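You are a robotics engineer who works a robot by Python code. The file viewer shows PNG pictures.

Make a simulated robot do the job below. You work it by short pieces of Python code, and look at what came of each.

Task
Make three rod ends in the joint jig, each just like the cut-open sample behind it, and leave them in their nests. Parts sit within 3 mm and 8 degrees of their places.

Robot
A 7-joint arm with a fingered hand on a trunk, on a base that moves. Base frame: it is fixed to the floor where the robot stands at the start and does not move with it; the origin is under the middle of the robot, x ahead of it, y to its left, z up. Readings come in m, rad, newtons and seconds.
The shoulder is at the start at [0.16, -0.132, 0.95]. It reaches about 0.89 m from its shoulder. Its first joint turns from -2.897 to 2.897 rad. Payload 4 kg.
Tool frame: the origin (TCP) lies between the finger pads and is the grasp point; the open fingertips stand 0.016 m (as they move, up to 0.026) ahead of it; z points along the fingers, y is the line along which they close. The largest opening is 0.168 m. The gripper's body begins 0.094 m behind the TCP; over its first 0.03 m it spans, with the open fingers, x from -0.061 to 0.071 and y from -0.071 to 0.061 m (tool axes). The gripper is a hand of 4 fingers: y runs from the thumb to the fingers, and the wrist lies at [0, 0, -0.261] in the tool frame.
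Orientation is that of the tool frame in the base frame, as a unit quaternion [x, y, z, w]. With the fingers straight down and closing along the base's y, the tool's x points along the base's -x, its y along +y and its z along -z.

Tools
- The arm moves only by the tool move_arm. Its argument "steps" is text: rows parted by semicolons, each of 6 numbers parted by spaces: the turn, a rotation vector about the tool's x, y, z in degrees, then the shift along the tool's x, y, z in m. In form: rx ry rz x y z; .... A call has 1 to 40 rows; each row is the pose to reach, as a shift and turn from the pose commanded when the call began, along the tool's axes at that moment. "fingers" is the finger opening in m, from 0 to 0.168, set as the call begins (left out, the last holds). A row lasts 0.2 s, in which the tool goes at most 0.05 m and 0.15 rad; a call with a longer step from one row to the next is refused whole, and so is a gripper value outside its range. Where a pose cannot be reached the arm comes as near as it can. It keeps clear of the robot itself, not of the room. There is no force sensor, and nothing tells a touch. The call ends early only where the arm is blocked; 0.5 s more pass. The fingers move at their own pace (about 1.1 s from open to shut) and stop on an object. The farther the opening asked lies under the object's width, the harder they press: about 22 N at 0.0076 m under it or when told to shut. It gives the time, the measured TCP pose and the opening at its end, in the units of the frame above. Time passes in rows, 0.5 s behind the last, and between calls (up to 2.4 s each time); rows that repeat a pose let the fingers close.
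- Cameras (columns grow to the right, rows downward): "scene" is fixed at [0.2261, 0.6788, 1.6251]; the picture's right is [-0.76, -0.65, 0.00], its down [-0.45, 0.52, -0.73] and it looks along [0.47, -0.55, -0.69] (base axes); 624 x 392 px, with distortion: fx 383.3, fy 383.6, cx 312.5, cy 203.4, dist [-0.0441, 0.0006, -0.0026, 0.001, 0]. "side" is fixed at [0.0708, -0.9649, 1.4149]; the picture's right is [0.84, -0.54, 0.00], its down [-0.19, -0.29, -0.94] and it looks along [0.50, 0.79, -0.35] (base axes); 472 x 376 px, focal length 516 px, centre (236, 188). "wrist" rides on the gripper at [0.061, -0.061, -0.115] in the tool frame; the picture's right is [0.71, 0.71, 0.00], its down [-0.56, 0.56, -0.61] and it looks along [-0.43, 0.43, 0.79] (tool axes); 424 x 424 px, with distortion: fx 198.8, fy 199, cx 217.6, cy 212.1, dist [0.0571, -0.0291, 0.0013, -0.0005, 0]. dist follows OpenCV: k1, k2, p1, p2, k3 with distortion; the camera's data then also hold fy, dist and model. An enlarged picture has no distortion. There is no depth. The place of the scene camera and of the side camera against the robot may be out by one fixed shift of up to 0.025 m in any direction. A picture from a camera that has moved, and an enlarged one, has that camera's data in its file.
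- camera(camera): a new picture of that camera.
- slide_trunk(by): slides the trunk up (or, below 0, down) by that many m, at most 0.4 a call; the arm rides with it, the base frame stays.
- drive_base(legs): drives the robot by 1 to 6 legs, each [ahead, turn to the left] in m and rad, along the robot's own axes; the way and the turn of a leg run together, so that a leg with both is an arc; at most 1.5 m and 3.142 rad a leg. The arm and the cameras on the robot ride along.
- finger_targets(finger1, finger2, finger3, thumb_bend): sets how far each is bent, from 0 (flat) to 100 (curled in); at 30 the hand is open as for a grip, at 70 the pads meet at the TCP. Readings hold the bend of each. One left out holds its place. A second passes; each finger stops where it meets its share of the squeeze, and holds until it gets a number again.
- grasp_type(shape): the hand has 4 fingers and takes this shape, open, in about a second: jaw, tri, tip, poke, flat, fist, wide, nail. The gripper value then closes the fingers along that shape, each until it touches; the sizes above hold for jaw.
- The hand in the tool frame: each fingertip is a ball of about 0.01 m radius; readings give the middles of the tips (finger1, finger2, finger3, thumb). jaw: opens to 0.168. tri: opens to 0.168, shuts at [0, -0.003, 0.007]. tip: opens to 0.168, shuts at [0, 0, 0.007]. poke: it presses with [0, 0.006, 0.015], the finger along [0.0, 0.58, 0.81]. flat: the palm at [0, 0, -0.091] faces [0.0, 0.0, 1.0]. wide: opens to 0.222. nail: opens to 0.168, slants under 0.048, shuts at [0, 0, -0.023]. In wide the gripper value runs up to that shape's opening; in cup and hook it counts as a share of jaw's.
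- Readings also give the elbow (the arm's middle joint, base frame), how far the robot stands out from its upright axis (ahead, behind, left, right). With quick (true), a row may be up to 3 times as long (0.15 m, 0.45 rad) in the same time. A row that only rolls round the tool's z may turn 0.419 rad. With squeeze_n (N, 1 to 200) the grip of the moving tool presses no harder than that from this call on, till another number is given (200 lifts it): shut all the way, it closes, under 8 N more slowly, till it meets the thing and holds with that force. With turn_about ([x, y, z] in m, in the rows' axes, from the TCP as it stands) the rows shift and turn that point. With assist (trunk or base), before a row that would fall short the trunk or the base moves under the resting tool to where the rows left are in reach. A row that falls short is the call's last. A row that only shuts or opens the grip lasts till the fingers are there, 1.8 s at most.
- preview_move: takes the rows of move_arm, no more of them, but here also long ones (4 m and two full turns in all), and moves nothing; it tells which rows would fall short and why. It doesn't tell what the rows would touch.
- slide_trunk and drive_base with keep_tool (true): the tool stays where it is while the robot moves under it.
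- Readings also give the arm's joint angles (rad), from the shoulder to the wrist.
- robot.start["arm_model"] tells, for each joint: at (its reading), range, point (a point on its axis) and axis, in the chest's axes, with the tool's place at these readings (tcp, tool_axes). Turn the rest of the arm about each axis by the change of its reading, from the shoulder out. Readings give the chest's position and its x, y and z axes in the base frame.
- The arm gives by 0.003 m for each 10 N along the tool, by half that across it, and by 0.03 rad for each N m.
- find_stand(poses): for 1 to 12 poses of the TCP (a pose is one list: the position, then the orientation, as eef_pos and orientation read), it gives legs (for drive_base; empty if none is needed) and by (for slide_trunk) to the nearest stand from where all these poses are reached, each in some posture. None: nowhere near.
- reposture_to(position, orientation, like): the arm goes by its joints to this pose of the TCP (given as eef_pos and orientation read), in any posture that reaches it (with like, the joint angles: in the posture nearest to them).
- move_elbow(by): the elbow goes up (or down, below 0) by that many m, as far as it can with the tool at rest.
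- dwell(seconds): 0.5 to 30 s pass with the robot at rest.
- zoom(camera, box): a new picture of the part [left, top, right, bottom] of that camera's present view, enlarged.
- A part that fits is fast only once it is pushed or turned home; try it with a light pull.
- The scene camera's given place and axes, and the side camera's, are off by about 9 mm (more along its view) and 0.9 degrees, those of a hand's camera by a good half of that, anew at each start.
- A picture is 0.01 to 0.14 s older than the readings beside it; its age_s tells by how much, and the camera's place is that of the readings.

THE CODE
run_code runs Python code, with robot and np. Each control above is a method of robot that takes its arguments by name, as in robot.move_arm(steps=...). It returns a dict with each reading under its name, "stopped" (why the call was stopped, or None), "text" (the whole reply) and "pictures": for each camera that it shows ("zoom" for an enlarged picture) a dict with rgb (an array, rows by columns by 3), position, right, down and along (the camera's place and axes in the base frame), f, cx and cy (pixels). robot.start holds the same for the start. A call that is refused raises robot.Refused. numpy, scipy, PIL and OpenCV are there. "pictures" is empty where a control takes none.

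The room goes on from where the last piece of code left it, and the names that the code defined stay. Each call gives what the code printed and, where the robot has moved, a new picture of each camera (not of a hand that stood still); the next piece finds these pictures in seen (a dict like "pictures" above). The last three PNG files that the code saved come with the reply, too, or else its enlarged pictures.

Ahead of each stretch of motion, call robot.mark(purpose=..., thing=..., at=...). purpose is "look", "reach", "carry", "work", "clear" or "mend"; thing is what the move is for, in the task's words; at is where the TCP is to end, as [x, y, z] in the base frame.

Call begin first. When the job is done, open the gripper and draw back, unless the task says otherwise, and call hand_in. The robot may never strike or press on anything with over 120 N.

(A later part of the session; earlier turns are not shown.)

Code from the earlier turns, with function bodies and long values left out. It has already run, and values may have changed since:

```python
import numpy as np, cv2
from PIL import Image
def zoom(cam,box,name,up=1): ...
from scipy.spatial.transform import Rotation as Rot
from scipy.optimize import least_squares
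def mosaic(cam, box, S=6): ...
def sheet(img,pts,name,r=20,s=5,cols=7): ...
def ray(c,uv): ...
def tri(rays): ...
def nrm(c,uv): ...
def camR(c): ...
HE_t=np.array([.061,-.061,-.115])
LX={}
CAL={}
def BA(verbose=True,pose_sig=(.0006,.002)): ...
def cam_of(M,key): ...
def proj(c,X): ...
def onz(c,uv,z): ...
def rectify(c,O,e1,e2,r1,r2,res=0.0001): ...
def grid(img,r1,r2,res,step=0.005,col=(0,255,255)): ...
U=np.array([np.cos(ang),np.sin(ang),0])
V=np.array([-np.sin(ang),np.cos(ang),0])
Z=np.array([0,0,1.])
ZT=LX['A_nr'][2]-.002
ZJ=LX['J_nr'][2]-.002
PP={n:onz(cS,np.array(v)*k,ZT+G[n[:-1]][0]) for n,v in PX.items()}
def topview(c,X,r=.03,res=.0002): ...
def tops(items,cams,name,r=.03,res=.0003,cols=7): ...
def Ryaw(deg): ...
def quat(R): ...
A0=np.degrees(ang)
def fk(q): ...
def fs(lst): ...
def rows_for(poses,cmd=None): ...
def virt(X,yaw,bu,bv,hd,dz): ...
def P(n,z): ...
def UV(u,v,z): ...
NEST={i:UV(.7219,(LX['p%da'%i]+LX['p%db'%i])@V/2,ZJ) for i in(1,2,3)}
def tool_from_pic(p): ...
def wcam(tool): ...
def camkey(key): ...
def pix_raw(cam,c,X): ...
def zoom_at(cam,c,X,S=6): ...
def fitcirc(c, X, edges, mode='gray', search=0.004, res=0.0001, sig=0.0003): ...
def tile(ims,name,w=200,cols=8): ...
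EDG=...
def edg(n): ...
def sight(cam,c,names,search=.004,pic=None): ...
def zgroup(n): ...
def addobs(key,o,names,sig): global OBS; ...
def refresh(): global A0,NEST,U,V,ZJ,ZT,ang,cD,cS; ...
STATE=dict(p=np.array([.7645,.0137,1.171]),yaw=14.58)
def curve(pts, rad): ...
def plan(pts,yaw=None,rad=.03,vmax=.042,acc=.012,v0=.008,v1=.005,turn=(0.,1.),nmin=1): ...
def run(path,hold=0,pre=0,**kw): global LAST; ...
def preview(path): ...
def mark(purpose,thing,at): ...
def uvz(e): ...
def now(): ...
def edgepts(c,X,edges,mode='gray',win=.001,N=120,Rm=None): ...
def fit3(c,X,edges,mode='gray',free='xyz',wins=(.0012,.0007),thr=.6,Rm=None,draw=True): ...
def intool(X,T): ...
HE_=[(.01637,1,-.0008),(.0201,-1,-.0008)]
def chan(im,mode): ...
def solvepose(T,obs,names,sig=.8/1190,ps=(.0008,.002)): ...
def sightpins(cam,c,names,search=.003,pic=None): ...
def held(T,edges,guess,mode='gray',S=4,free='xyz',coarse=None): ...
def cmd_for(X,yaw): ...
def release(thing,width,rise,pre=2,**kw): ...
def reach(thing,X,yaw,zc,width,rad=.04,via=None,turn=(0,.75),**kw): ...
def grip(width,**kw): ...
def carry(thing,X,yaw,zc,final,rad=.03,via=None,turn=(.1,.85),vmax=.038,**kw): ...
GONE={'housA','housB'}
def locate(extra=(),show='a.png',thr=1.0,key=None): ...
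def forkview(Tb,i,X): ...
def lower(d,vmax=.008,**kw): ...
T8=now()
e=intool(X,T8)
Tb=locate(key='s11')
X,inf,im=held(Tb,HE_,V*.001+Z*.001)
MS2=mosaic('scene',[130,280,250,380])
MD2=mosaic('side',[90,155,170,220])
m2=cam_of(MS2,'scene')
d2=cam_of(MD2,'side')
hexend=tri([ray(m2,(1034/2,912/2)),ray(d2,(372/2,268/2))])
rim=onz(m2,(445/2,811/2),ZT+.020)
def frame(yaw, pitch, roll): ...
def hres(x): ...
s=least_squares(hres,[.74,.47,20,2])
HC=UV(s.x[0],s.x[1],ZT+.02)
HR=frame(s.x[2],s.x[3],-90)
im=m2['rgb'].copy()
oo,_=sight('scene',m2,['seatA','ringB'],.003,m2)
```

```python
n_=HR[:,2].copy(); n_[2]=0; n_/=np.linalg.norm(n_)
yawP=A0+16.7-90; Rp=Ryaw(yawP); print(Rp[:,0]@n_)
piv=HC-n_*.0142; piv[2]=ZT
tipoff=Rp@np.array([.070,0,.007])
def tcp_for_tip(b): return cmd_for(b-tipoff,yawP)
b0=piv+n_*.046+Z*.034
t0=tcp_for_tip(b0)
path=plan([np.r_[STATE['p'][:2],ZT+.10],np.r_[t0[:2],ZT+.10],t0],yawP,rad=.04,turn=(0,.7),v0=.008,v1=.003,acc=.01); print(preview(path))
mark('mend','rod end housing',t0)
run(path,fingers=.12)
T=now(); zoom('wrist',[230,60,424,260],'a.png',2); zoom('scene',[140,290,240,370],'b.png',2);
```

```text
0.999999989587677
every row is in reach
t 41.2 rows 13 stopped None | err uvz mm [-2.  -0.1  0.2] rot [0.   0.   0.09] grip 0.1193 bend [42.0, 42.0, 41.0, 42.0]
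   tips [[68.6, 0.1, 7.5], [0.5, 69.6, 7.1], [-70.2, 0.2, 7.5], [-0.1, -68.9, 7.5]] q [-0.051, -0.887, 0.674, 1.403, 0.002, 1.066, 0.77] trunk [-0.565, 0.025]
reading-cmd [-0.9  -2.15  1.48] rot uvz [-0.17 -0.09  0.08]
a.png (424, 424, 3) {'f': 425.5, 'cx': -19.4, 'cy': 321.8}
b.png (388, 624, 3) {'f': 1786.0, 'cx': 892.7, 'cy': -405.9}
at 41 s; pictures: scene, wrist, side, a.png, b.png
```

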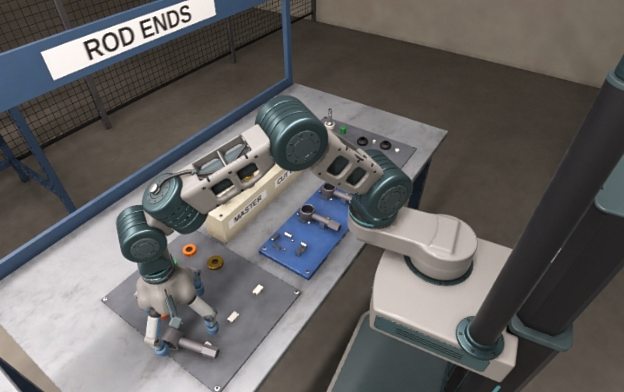

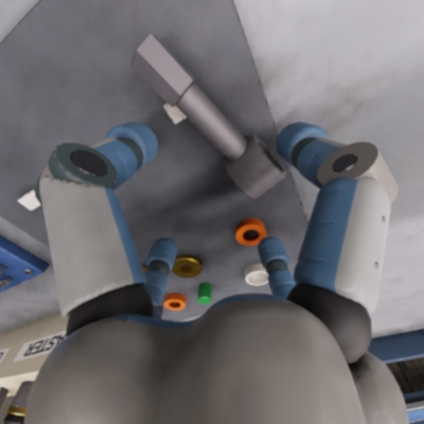

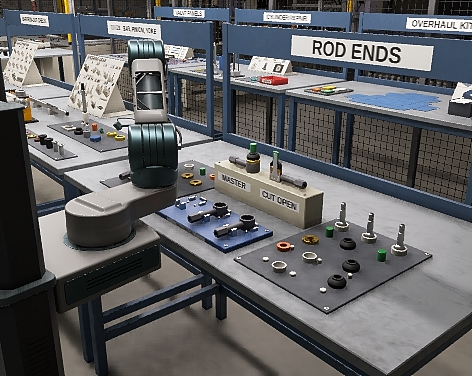

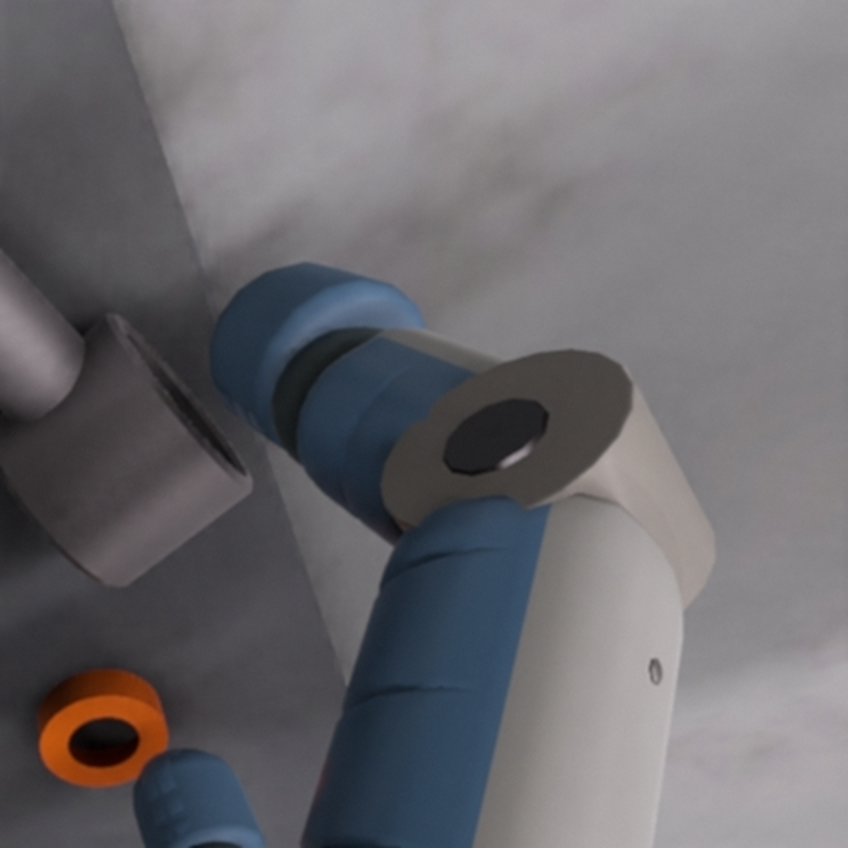

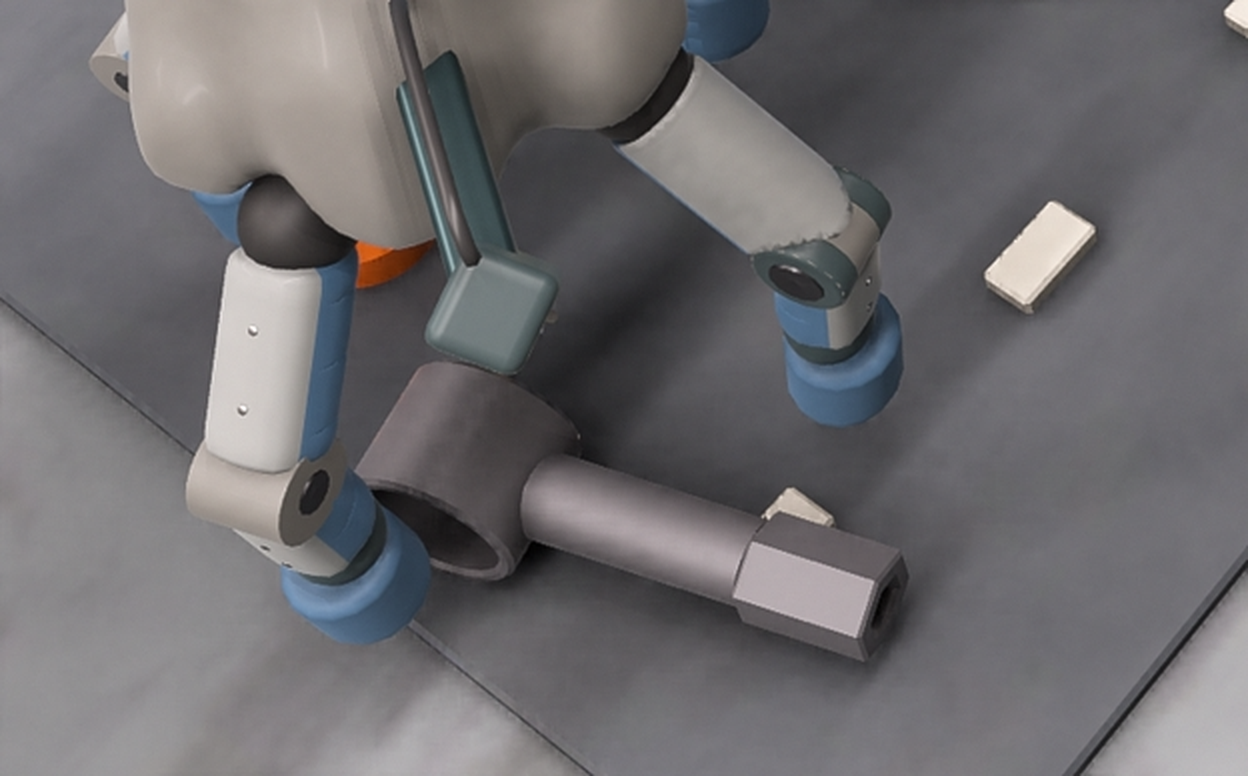

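```python
path=[(tcp_for_tip(piv+n_*.041+Z*.034),yawP)]
for a in np.arange(47,-7,-5.8):
    rr=.0495
    path.append((tcp_for_tip(piv+n_*rr*np.sin(np.radians(a))+Z*rr*np.cos(np.radians(a))),yawP))
path.append((path[-1][0]-n_*.002+Z*.004,yawP))
mark('mend','rod end housing',path[-1][0])
run(path)
zoom('scene',[140,290,240,370],'b.png',2);
```

```text
t 43.9 rows 12 stopped None | err uvz mm [-1.9  0.3  1.6] rot [-0.06 -0.1   0.09] grip 0.1194 bend [42.0, 42.0, 41.0, 42.0]
   tips [[68.6, 0.1, 7.5], [0.5, 69.6, 7.1], [-70.2, 0.2, 7.5], [-0.1, -68.9, 7.5]] q [0.049, -0.922, 0.562, 1.517, 0.002, 1.063, 0.705] trunk [-0.565, 0.025]
b.png (388, 624, 3) {'f': 1786.0, 'cx': 892.7, 'cy': -405.9}
at 44 s; pictures: scene, wrist, side, b.png
```

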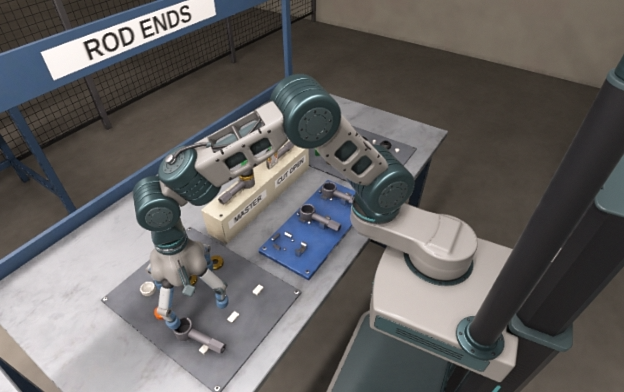

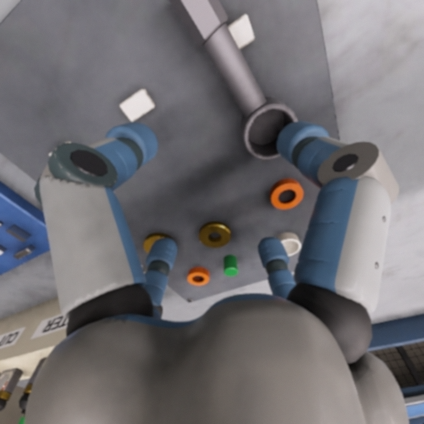

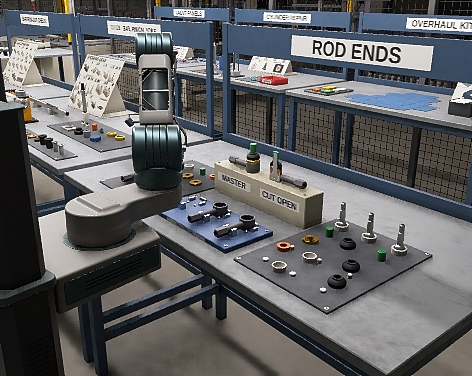

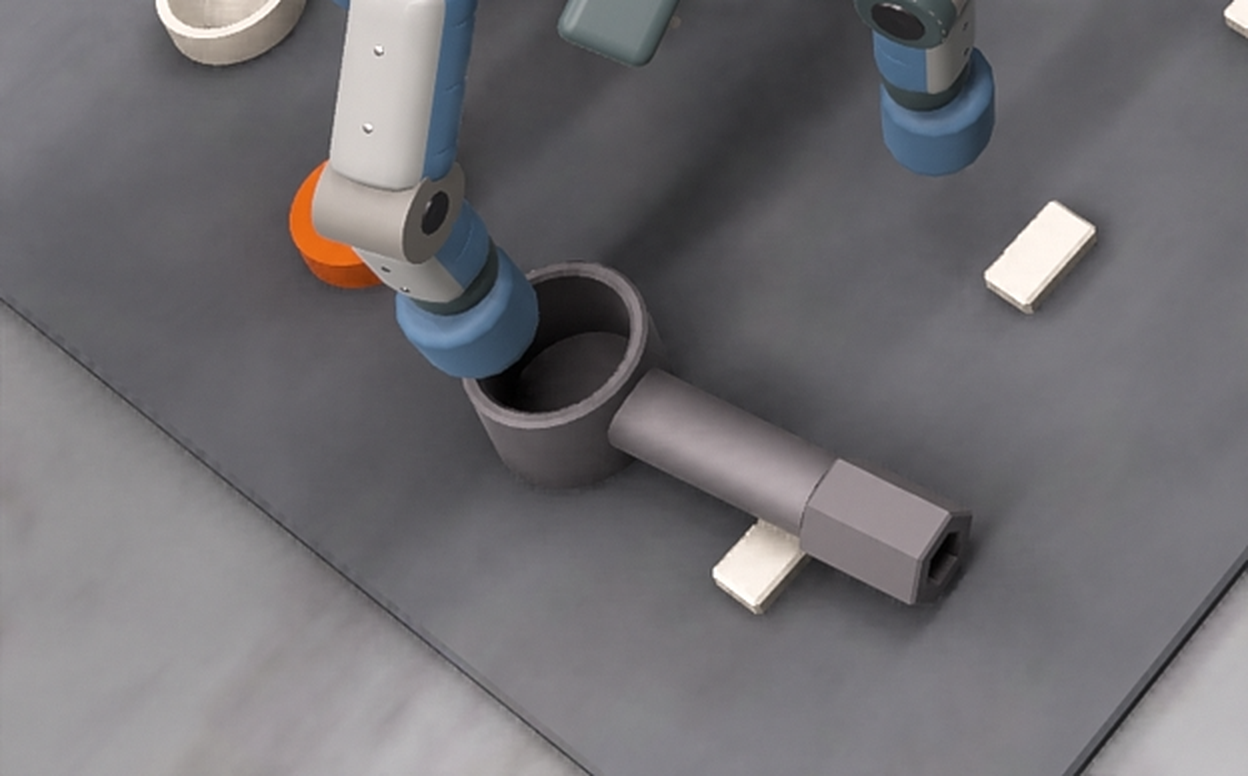

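```python
Tb=locate(show=None); c=wcam(Tb)
zs=zoom_at('scene',camkey('scene'),UV(.72,.445,ZT+.02),5)
X0=fitcirc(zs,UV(.745,.447,ZT+.030),EDG['hous'][0],search=.012)[0]
Xs,inf,im=fit3(zs,X0,HE_,free='xy'); print(uvz(Xs-Z*ZT),inf)
zw=zoom_at('wrist',c,X0,4); Xw,inf,im2=fit3(zw,X0,HE_,free='xy'); print(uvz(Xw-Z*ZT),inf)
r1=(-.035,.035);r2=(-.11,.025);res=.00014
Xh=np.r_[Xs[:2],ZT+.0245]
zw2=zoom_at('wrist',c,X0-U*.04,2.2)
Image.fromarray(np.hstack([grid(rectify(z,Xh,-V,U,r1,r2,res),r1,r2,res) for z in(zs,zw2)])).save('a.png')
```

```text
reading-cmd [-1.43  0.11 -0.03] rot uvz [ 0.05 -0.12  0.14]
pose fit: res {'ringA': 0.2, 'ringB': 0.2} true-cmd [-1.39  0.76  0.67] drot [ 0.04  0.02 -0.  ]
[747.81 448.66  30.  ] {'n': 130, 'rms': 0.122, 'dr': array([0., 0.])}
[747.71 448.72  30.  ] {'n': 136, 'rms': 0.11, 'dr': array([0., 0.])}
at 44 s; pictures: a.png
```

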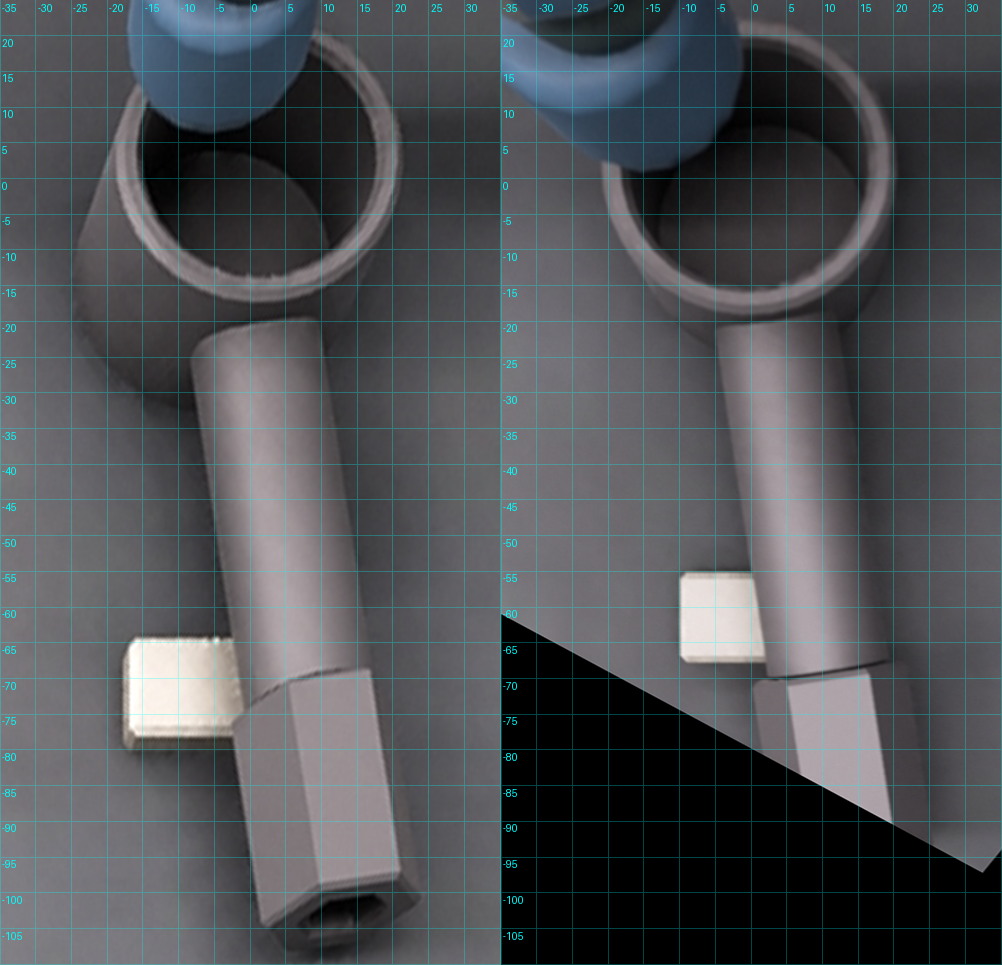

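```python
yawH=A0-45+9.0
t=cmd_for(np.r_[Xw[:2],ZT+.0262],yawH)
path=plan([STATE['p']*.5+t*.5+Z*.028,np.r_[t[:2],ZT+.065],t],yawH,rad=.025,turn=(0,.65),v0=.006,v1=.003,vmax=.02,acc=.006); print(preview(path))
mark('mend','rod end housing',t)
run(path,fingers=.058)
T8=now(); X,inf,im=held(T8,HE_,V*.001+Z*.0038); e=intool(X,T8); print('in tool',e,inf)
assert np.hypot(e[0]-1,e[1]-1)<2
grip(.028)
T8=now(); X,inf,im=held(T8,HE_,V*.001+Z*.0038); e=intool(X,T8); print('in tool',e,inf)
zoom('wrist',[160,130,280,250],'a.png',2);
```

```text
every row is in reach
t 46.1 rows 9 stopped None | err uvz mm [-1.3 -0.4  0.7] rot [-0.33  0.09 -0.01] grip 0.0584 bend [56.0, 56.0, 56.0, 56.0]
   tips [[37.8, 0.1, 7.0], [0.3, 37.3, 7.1], [-38.4, -0.3, 7.3], [-0.7, -38.1, 6.7]] q [-0.014, -0.956, 0.73, 1.36, 0.002, 1.054, 0.154] trunk [-0.565, 0.025]
reading-cmd [-1.16  1.14  1.1 ] rot uvz [-0.17 -0.    0.05]
in tool [1.26 1.42 2.26] {'n': 222, 'rms': 0.062, 'dr': array([0., 0.])}
t 47.1 rows 1 stopped None | err uvz mm [-1.3 -0.5  0.2] rot [-0.22  0.06 -0.01] grip 0.0384 bend [62.0, 63.0, 63.0, 61.0]
   tips [[25.5, 0.3, 5.8], [-0.3, 25.7, 5.4], [-26.1, 0.0, 5.6], [-0.1, -26.1, 5.2]] q [-0.014, -0.956, 0.731, 1.361, 0.002, 1.052, 0.154] trunk [-0.565, 0.025]
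reading-cmd [-1.16  1.02  0.61] rot uvz [-0.16 -0.01  0.02]
in tool [0.56 0.88 3.81] {'n': 211, 'rms': 0.081, 'dr': array([0., 0.])}
a.png (424, 424, 3) {'f': 706.2, 'cx': 203.3, 'cy': 289.6}
at 47 s; pictures: scene, wrist, side, a.png
```

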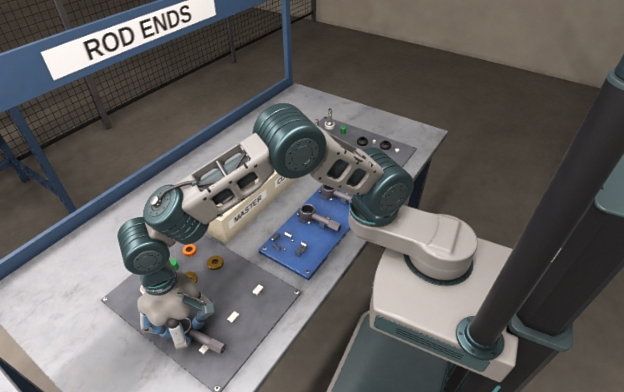

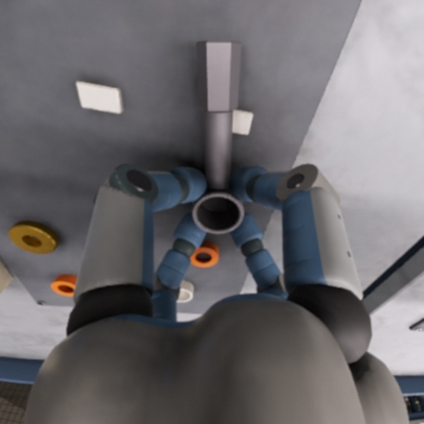

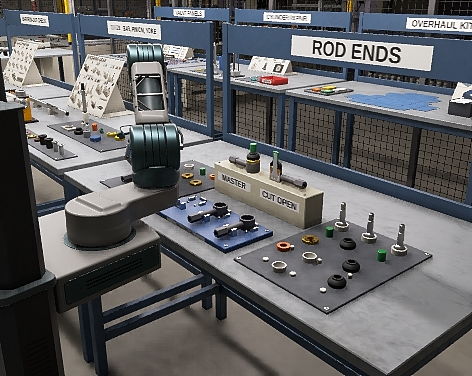

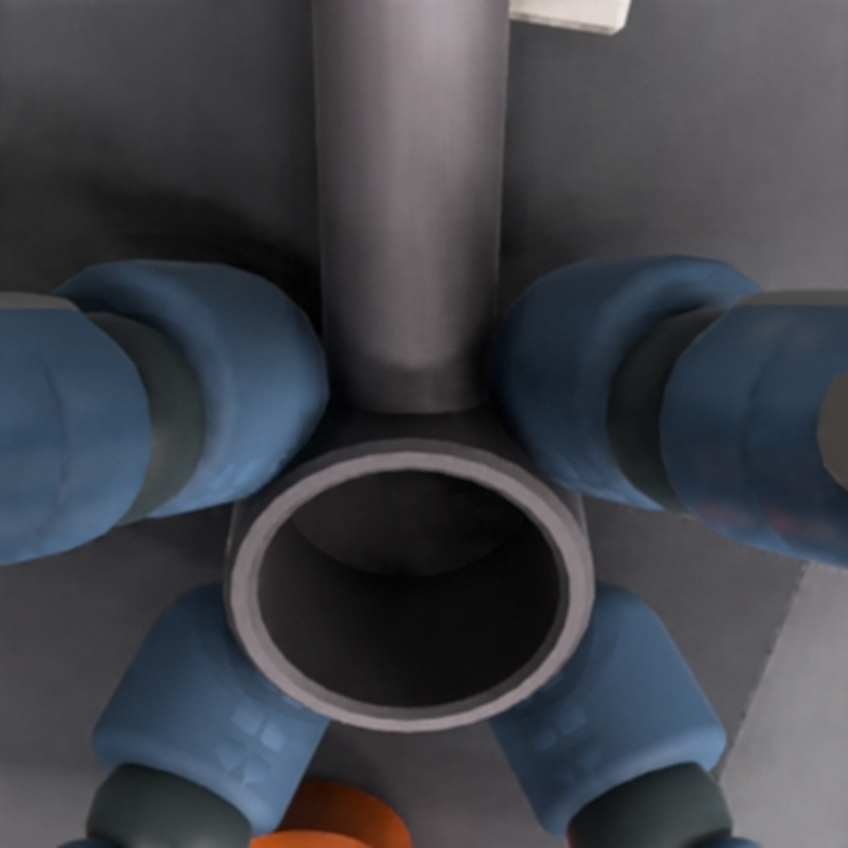

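```python
mark('carry','rod end housing',NEST[1]+Z*.026)
run(plan([STATE['p']+Z*.014],vmax=.006,acc=.002,v0=.002,v1=.005))
T8=now(); X,inf,im=held(T8,HE_,V*.001+Z*.0038); e=intool(X,T8); print('in tool',e,inf)
zoom('wrist',[140,30,300,250],'a.png',2);
```

```text
t 48.9 rows 4 stopped None | err uvz mm [-0.5  0.7  1.2] rot [-0.17 -0.19 -0.01] grip 0.0384 bend [62.0, 63.0, 63.0, 61.0]
   tips [[25.5, 0.3, 5.8], [-0.3, 25.7, 5.4], [-24.5, -0.2, 5.9], [-0.1, -26.1, 5.2]] q [-0.019, -0.951, 0.703, 1.354, 0.007, 1.086, 0.15] trunk [-0.565, 0.025]
reading-cmd [-0.46  0.57 -0.26] rot uvz [-0.08 -0.15  0.04]
in tool [-0.22  0.82  4.61] {'n': 199, 'rms': 0.13, 'dr': array([0., 0.])}
a.png (424, 424, 3) {'f': 391.3, 'cx': 207.2, 'cy': 349.6}
at 49 s; pictures: scene, wrist, side, a.png
```

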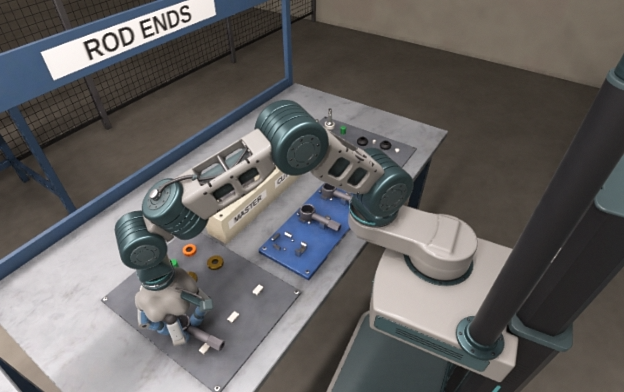

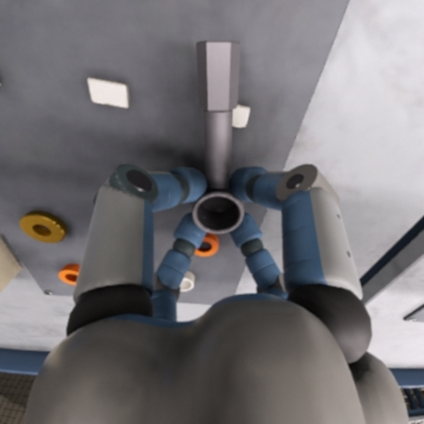

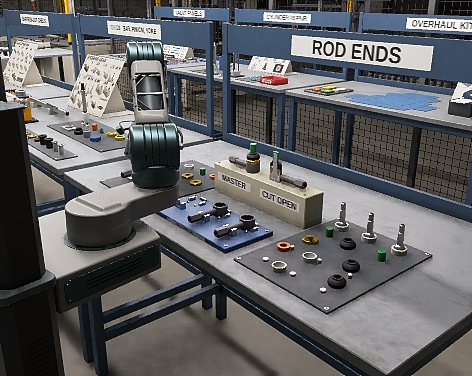

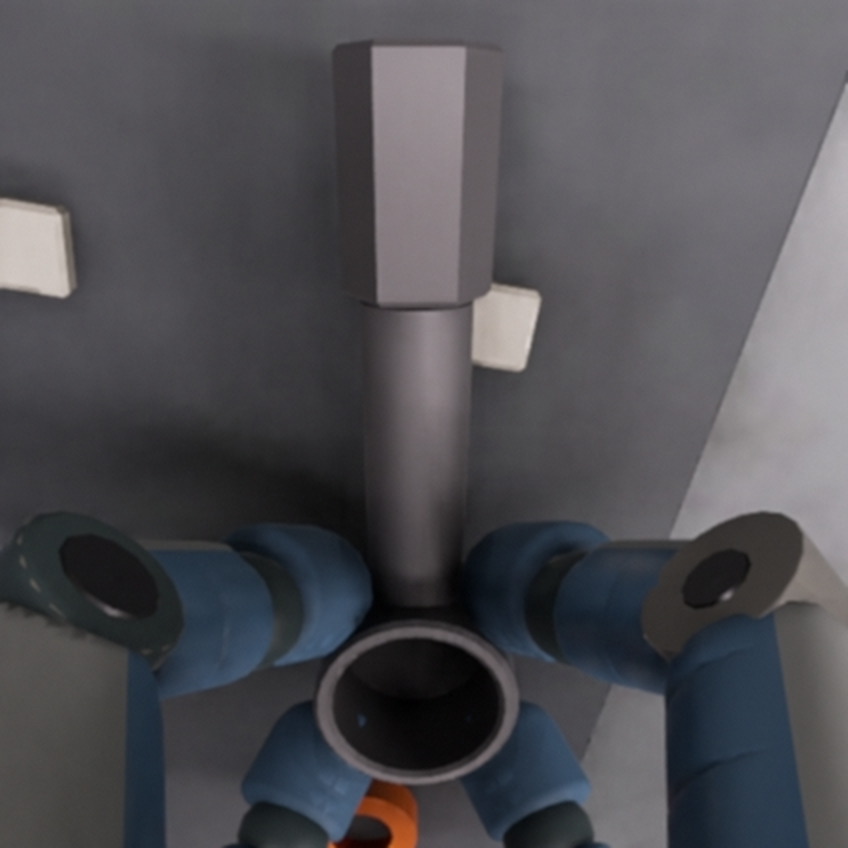

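```python
t=cmd_for(NEST[1]+Z*.051,A0-45)
path=plan([np.r_[STATE['p'][:2],ZJ+.070],np.r_[t[:2],ZJ+.070],t],A0-45,rad=.035,turn=(.1,.85),vmax=.026,acc=.005,v0=.004,v1=.003); print(preview(path))
run(path)
Tb=locate(key='s12')
X,inf,im=held(Tb,HE_,V*.001+Z*.004); print('in tool',intool(X,Tb),inf,'vs nest',uvz(X-NEST[1]-Z*.030))
forkview(Tb,1,X)
```

```text
every row is in reach
t 52.9 rows 18 stopped None | err uvz mm [-1.7 -1.1 -0. ] rot [-0.22  0.07  0.15] grip 0.0386 bend [62.0, 63.0, 63.0, 61.0]
   tips [[25.5, 0.3, 5.8], [-0.3, 25.7, 5.4], [-25.4, 0.1, 5.1], [-0.1, -26.1, 5.2]] q [0.658, -1.319, 0.086, 2.218, 0.002, 0.843, 0.0] trunk [-0.565, 0.025]
reading-cmd [-1.58 -1.53  0.64] rot uvz [-0.19  0.21  0.15]
pose fit: res {'A_nr': 0.4, 'J_fl': 1.3, 'J_nl': 0.2, 'seatA': 0.6, 'coverB': 1.0, 'p1a': 2.4, 'p1b': 0.7} true-cmd [-1.76 -0.26  0.27] drot [ 0.06 -0.07  0.07]
in tool [-2.81  2.73  3.01] {'n': 54, 'rms': 0.114, 'dr': array([0., 0.])} vs nest [-4.27  1.06 23.98]
at 53 s; pictures: scene, wrist, side, a.png, b.png
```

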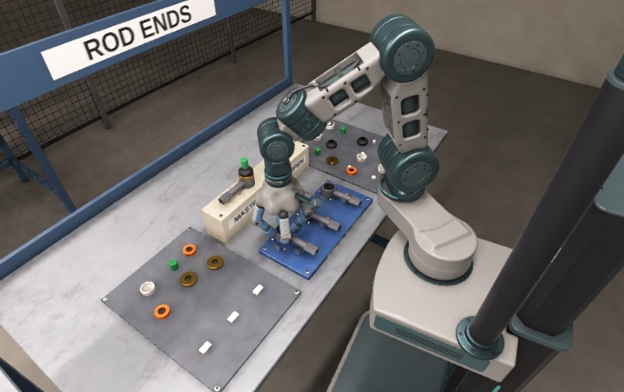

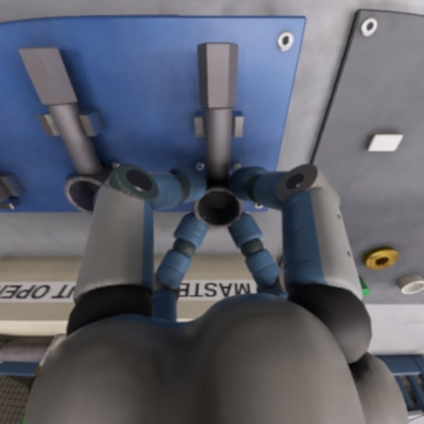

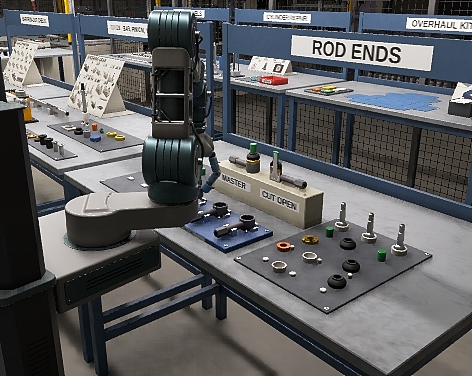

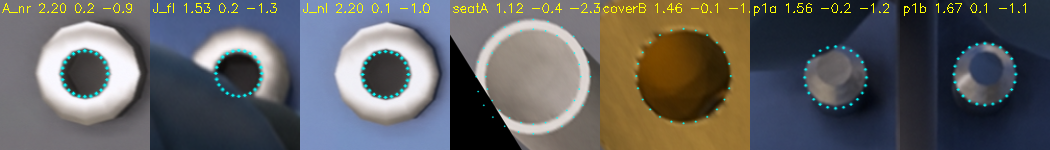

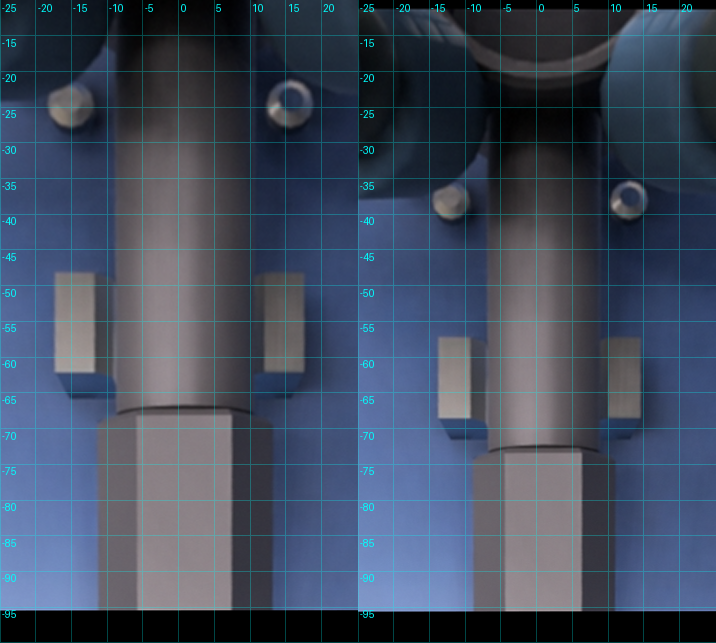

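```python
c=wcam(Tb)
z=zoom_at('wrist',c,Tb[0]-U*.002,4)
best=[]
for pit in(0,2,4,6,8):
    Rm=Rot.from_rotvec(-V*np.radians(pit)).as_matrix()
    X0=fitcirc(z,Tb[0]+Z*.002,EDG['hous'][0],search=.006)[0]
    X,inf,im=fit3(z,X0,HE_,Rm=Rm,wins=(.0015,.001,.0007)); print(pit,intool(X,Tb),inf,uvz(X-NEST[1]-Z*.03)); best.append(('%d'%pit,im))
tile(best,'a.png',424,3)
zoom('scene',[255,200,335,270],'b.png',2); zoom('wrist',[140,30,300,250],'c.png',2);
```

```text
0 [-2.33  1.42  0.86] {'n': 114, 'rms': 0.105, 'dr': array([0., 0.])} [-3.79 -0.25 21.83]
2 [ 0.19  1.   -2.71] {'n': 136, 'rms': 0.1, 'dr': array([0., 0.])} [-1.27 -0.66 18.26]
4 [-1.74  1.46  0.83] {'n': 101, 'rms': 0.119, 'dr': array([0., 0.])} [-3.2  -0.2  21.81]
6 [ 0.55  1.94 -2.43] {'n': 84, 'rms': 0.099, 'dr': array([0., 0.])} [-0.91  0.27 18.54]
8 [ 1.03  1.92 -3.22] {'n': 85, 'rms': 0.12, 'dr': array([0., 0.])} [-0.43  0.25 17.75]
b.png (388, 624, 3) {'f': 2118.5, 'cx': 409.2, 'cy': 18.7}
c.png (424, 424, 3) {'f': 391.3, 'cx': 207.2, 'cy': 349.6}
at 53 s; pictures: a.png, b.png, c.png
```

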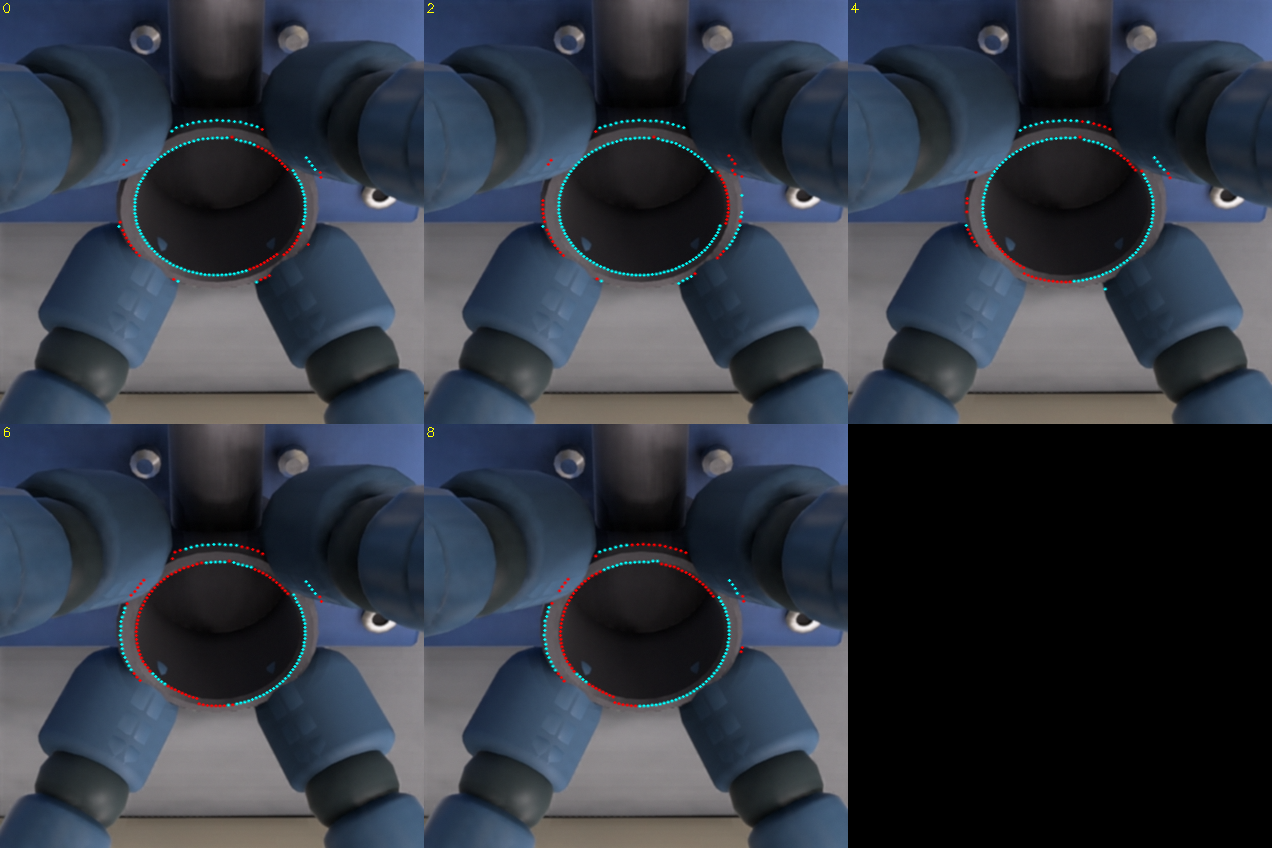

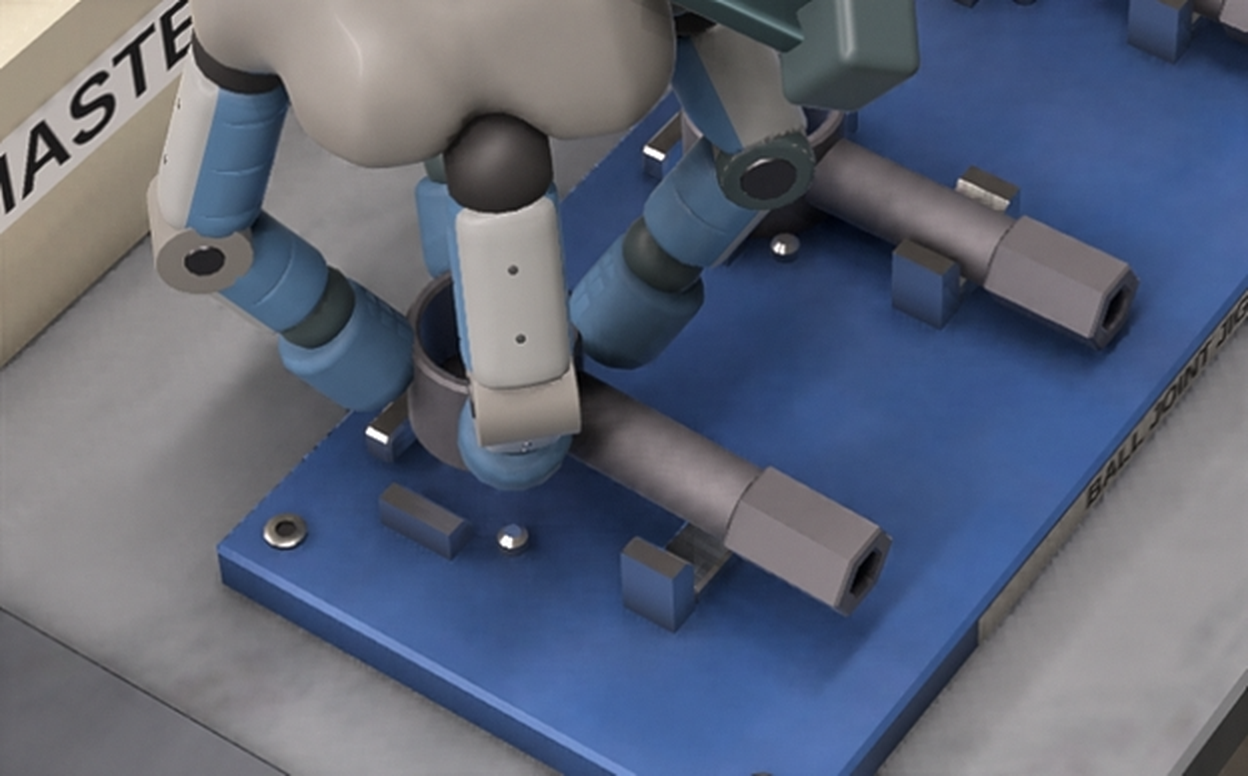

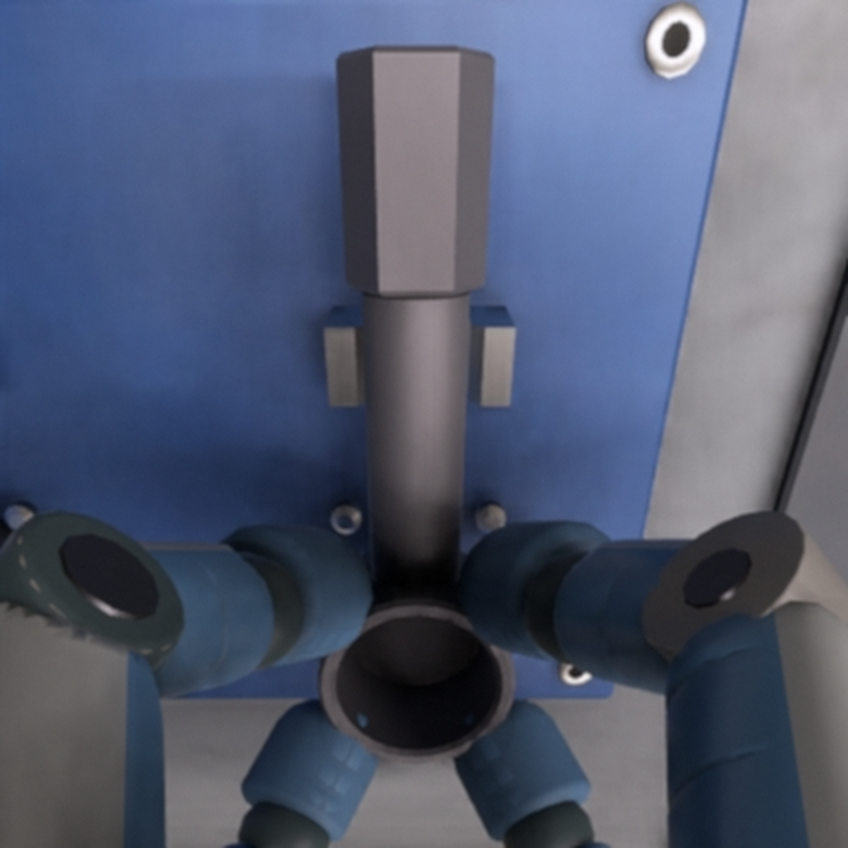

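```python
mark('carry','rod end housing',STATE['p']-Z*.019)
lower(U*.0008+V*.0006-Z*.019,vmax=.007)
Tb=locate(show=None)
X,inf,im=held(Tb,HE_,V*.001-Z*.002); print('in tool',intool(X,Tb),inf,'vs nest',uvz(X-NEST[1]-Z*.030))
zoom('scene',[255,200,335,270],'b.png',2);
```

```text
t 54.2 rows 4 stopped None | err uvz mm [-1.4  0.7 -0. ] rot [-0.25  0.33  0.15] grip 0.0387 bend [63.0, 63.0, 63.0, 61.0]
   tips [[25.5, 0.3, 5.8], [-0.4, 26.4, 6.4], [-25.4, -0.5, 5.7], [0.3, -25.2, 4.9]] q [0.651, -1.311, 0.136, 2.234, -0.003, 0.78, 0.0] trunk [-0.565, 0.025]
reading-cmd [-2.52 -0.08  2.19] rot uvz [-0.26  0.31  0.19]
pose fit: res {'A_nr': 0.1, 'J_fl': 0.3, 'J_nl': 0.1, 'coverB': 0.2} true-cmd [-1.72  0.59  1.04] drot [ 0.05 -0.03  0.  ]
in tool [ 0.77  0.95 -2.81] {'n': 156, 'rms': 0.104, 'dr': array([0., 0.])} vs nest [ 0.15  0.73 -0.07]
b.png (388, 624, 3) {'f': 2118.5, 'cx': 409.2, 'cy': 18.7}
at 54 s; pictures: scene, wrist, side, b.png
```

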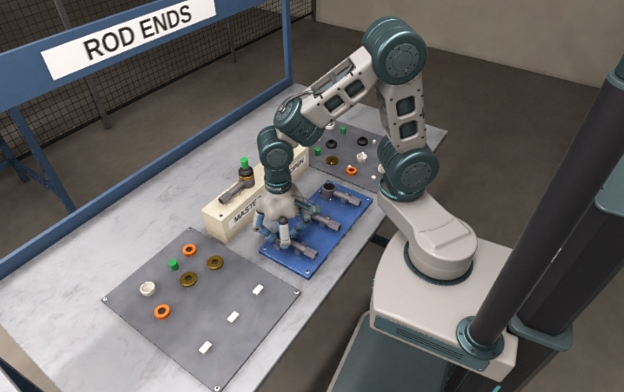

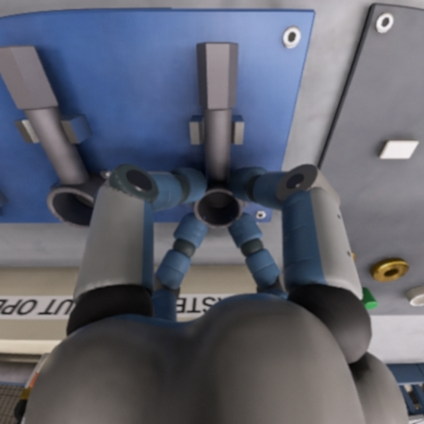

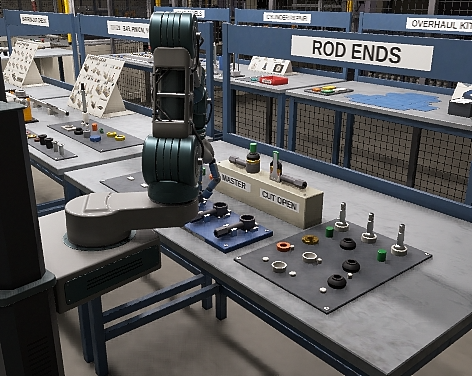

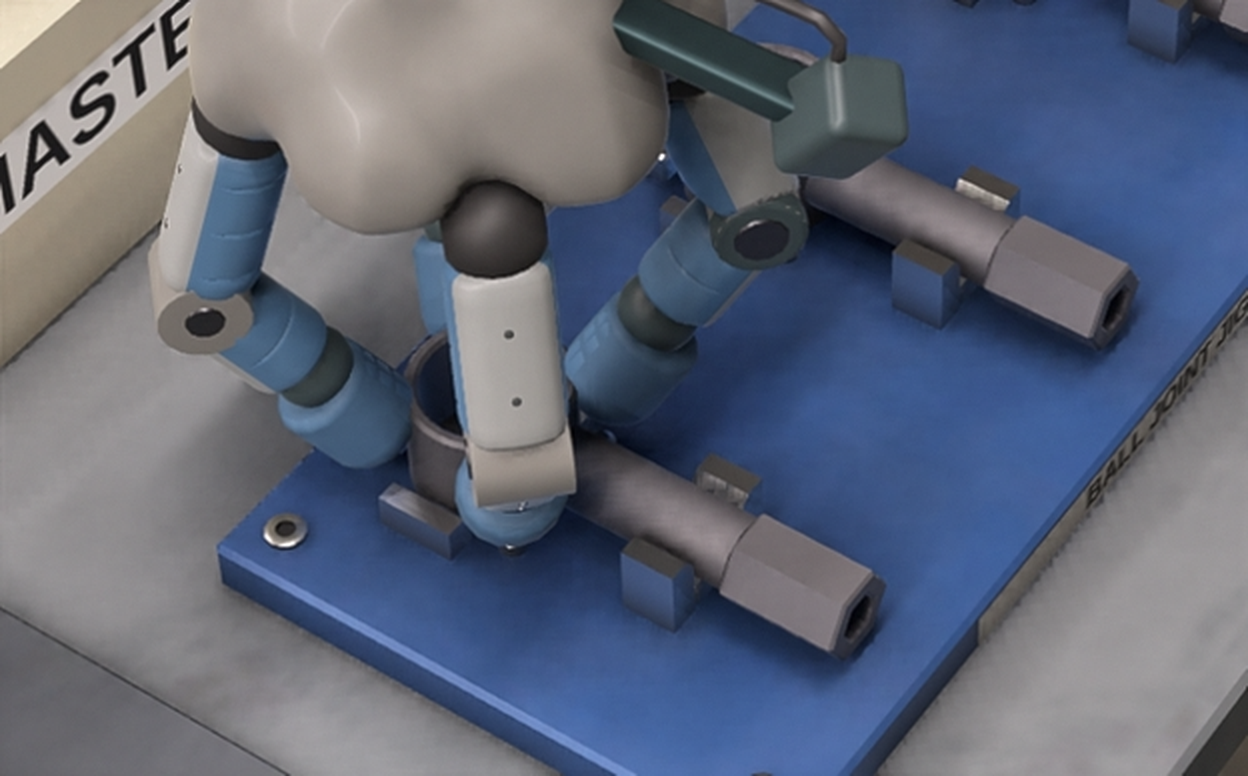

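```python
def hand_spheres(w):
    rt=w/2+.009; tip=np.array([rt,.007]); base=np.array([.045,-.095]); l1,l2=.058,.058
    d=tip-base; D=min(np.linalg.norm(d),l1+l2-1e-4); e=d/np.linalg.norm(d); a=D/2; h=np.sqrt(l1*l1-a*a)
    kn=base+e*a+np.array([e[1],-e[0]])*h
    S=[]
    for ex,ey in((1,0),(0,1),(-1,0),(0,-1)):
        L=[(tip,.0098)]+[(tip+(kn-tip)*f+np.array([.002,0]),r) for f,r in((.15,.0125),(.3,.0125),(.55,.011),(.8,.011),(1,.013))]+[(kn+(base-kn)*f,.012) for f in(.25,.5,.75,1)]
        S+=[(ex*p[0],ey*p[0],p[1],r) for p,r in L]
    for a in np.radians(np.arange(0,360,30)): S.append((.052*np.cos(a),.052*np.sin(a),-.115,.023))
    S.append((.069,-.069,-.127,.024))
    return np.array(S)
SZ=dict(seat=(.016,.013),ring=(.016,.011),cover=(.02,.010),cap=(.0095,.0225),boot=(.02,.019),stud=(.008,.073),hous=(.02,.03))
STACK={1:.03,2:.03,3:.03}
def obstacles(skip=()):
    C=[];B=[]
    for n in PP:
        if n[:4]=='stud': C.append((n+'_holder',PP[n][:2],.0185,ZT+.012))
        if n in GONE or n in skip: continue
        C.append((n,PP[n][:2],SZ[n[:-1]][0],ZT+SZ[n[:-1]][1]))
    for n in('w1','w2','w3'): C.append((n,LX[n][:2],.007,LX[n][2]))
    for n in('t1','t2','t3'): C.append((n,LX[n][:2],.0045,LX[n][2]))
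    for i in(1,2,3):
        if 'nest%d'%i not in skip:
            C.append(('nest%d'%i,NEST[i][:2],.02,ZJ+min(STACK[i],.057)))
            if STACK[i]>.06: C.append(('nest%dtop'%i,NEST[i][:2],.0095,ZJ+STACK[i]))
        u,v=NEST[i]@U,NEST[i]@V; B.append(('shank%d'%i,u-.1,u-.022,v-.008,v+.008,ZJ+.0245))
    su,sv=(LX['S_l']+LX['S_r'])@U/2,(LX['S_l']+LX['S_r'])@V/2; zb=LX['S_l'][2]-.002
    B.append(('block',su-.013,su+.057,sv-.191,sv+.191,zb)); B.append(('samples',su+.0,su+.044,sv-.17,sv+.17,zb+.028)); B.append(('sampletops',su,su+.044,sv-.075,sv+.075,zb+.085))
    return C,B
def clearance(path,w,skip=(),extra=None):
    S=hand_spheres(w)
    if extra is not None: S=np.vstack([S,extra])
    C,B=obstacles(skip); out={}
    pp=[]
    for (p0,y0),(p1,y1) in zip(path[:-1],path[1:]): pp+=[(p0+(p1-p0)*f,y0+(y1-y0)*f) for f in(0,.25,.5,.75)]
    for p,y in pp+[path[-1]]:
        X=p+S[:,:3]@Ryaw(y).T; r=S[:,3]
        for n,c,rr,zt in C:
            a=np.linalg.norm(X[:,:2]-c,axis=1)-rr; b=X[:,2]-zt
            d=np.hypot(np.maximum(a,0),np.maximum(b,0))+np.minimum(np.maximum(a,b),0)-r; out[n]=min(out.get(n,1),d.min())
        for n,u0,u1,v0,v1,zt in B:
            q=np.stack([np.maximum(u0-X@U,X@U-u1),np.maximum(v0-X@V,X@V-v1),X[:,2]-zt],1)
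            d=np.linalg.norm(np.maximum(q,0),axis=1)+np.minimum(q.max(1),0)-r; out[n]=min(out.get(n,1),d.min())
    return [(n,round(float(d*1e3),1)) for n,d in sorted(out.items(),key=lambda a:a[1])[:3]]
GZ=dict(seat=(.018,.046),ring=(.0165,.046),cover=(.0165,.054),cap=(.022,.034),boot=(.0165,.054),stud=(.062,.034))
for n in PP:
    if n in GONE: continue
    z,w=GZ[n[:-1]]; skip=[n]+[m for m in PP if list(GZ).index(m[:-1] if m[:4]!='hous' else 'seat')<0]
    print(n,[(y,)+clearance([(P(n,ZT+z),A0+y)],w,[n])[0] for y in(-60,-45,-30,-15,0,15)])
```

```text
seatA [(-60, 'coverB', 25.4), (-45, 'ringB', 19.3), (-30, 'ringB', 12.4), (-15, 'ringB', 10.2), (0, 'capA', 12.6), (15, 'capA', 16.8)]
seatB [(-60, 't2', -5.1), (-45, 't2', -0.4), (-30, 't2', 5.7), (-15, 't2', 4.9), (0, 't2', -1.0), (15, 't2', -5.4)]
seatC [(-60, 'w2', -3.0), (-45, 'w2', 3.9), (-30, 'w1', 6.1), (-15, 'w2', 0.5), (0, 'w2', -4.5), (15, 'w2', -4.5)]
ringA [(-60, 'capA', 1.3), (-45, 'block', 11.5), (-30, 'block', 0.8), (-15, 'block', -5.9), (0, 'capA', -8.3), (15, 'capA', -7.9)]
ringB [(-60, 'coverB', 26.9), (-45, 'seatA', 17.9), (-30, 'seatA', 10.6), (-15, 'seatA', 8.1), (0, 'seatA', 11.4), (15, 'seatA', 19.3)]
ringC [(-60, 't1', -1.1), (-45, 't1', -2.9), (-30, 't1', -1.1), (-15, 't1', 3.2), (0, 'seatB', 8.3), (15, 't1', 3.2)]
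coverA [(-60, 'block', -9.9), (-45, 'block', 1.2), (-30, 'coverB', 3.3), (-15, 'coverB', 0.1), (0, 'coverB', 2.7), (15, 'block', -9.2)]
coverB [(-60, 'capA', 12.3), (-45, 'coverA', 11.2), (-30, 'capA', 0.7), (-15, 'capA', -9.8), (0, 'capA', -10.2), (15, 'capA', 0.0)]
coverC [(-60, 'bootA', 10.5), (-45, 'block', 0.6), (-30, 'block', -3.3), (-15, 'capB', -7.3), (0, 'capB', -7.9), (15, 'capB', 1.6)]
capA [(-60, 'ringA', 4.2), (-45, 'coverB', 8.0), (-30, 'coverB', 2.5), (-15, 'coverB', 0.2), (0, 'coverB', 0.1), (15, 'ringA', 0.8)]
capB [(-60, 'studA_holder', 2.7), (-45, 'studA_holder', 9.1), (-30, 'block', 2.3), (-15, 'block', -4.0), (0, 'studA', -13.2), (15, 'studA', -9.9)]
capC [(-60, 'studC_holder', 9.7), (-45, 'studC_holder', 11.5), (-30, 'studC_holder', 4.9), (-15, 'studC', -10.5), (0, 'studC', -14.3), (15, 'studC', 1.2)]
bootA [(-60, 'studB_holder', 12.5), (-45, 'studA', 9.3), (-30, 'studB_holder', 1.6), (-15, 'studB', -12.9), (0, 'studB', -10.6), (15, 'studB_holder', 2.7)]
bootB [(-60, 't3', -8.9), (-45, 't3', -6.1), (-30, 't3', 3.0), (-15, 't3', 12.4), (0, 'bootC', 4.7), (15, 't3', -0.5)]
bootC [(-60, 'bootB', 2.7), (-45, 'bootB', 11.2), (-30, 'w3', 4.9), (-15, 'w3', -3.5), (0, 't3', -8.1), (15, 't3', -3.2)]
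studA [(-60, 'block', 6.6), (-45, 'block', 13.1), (-30, 'block', 23.5), (-15, 'block', 9.8), (0, 'block', 0.6), (15, 'block', 1.9)]
studB [(-60, 'studA', 30.7), (-45, 'studB_holder', 33.8), (-30, 'studA', 30.5), (-15, 'studA', 20.3), (0, 'studA', 16.4), (15, 'studA', 20.5)]
studC [(-60, 'studB', 31.8), (-45, 'studC_holder', 33.8), (-30, 'studB', 31.5), (-15, 'studB', 21.4), (0, 'studB', 17.5), (15, 'studB', 21.6)]
at 54 s; pictures: none, as the robot has not moved
```

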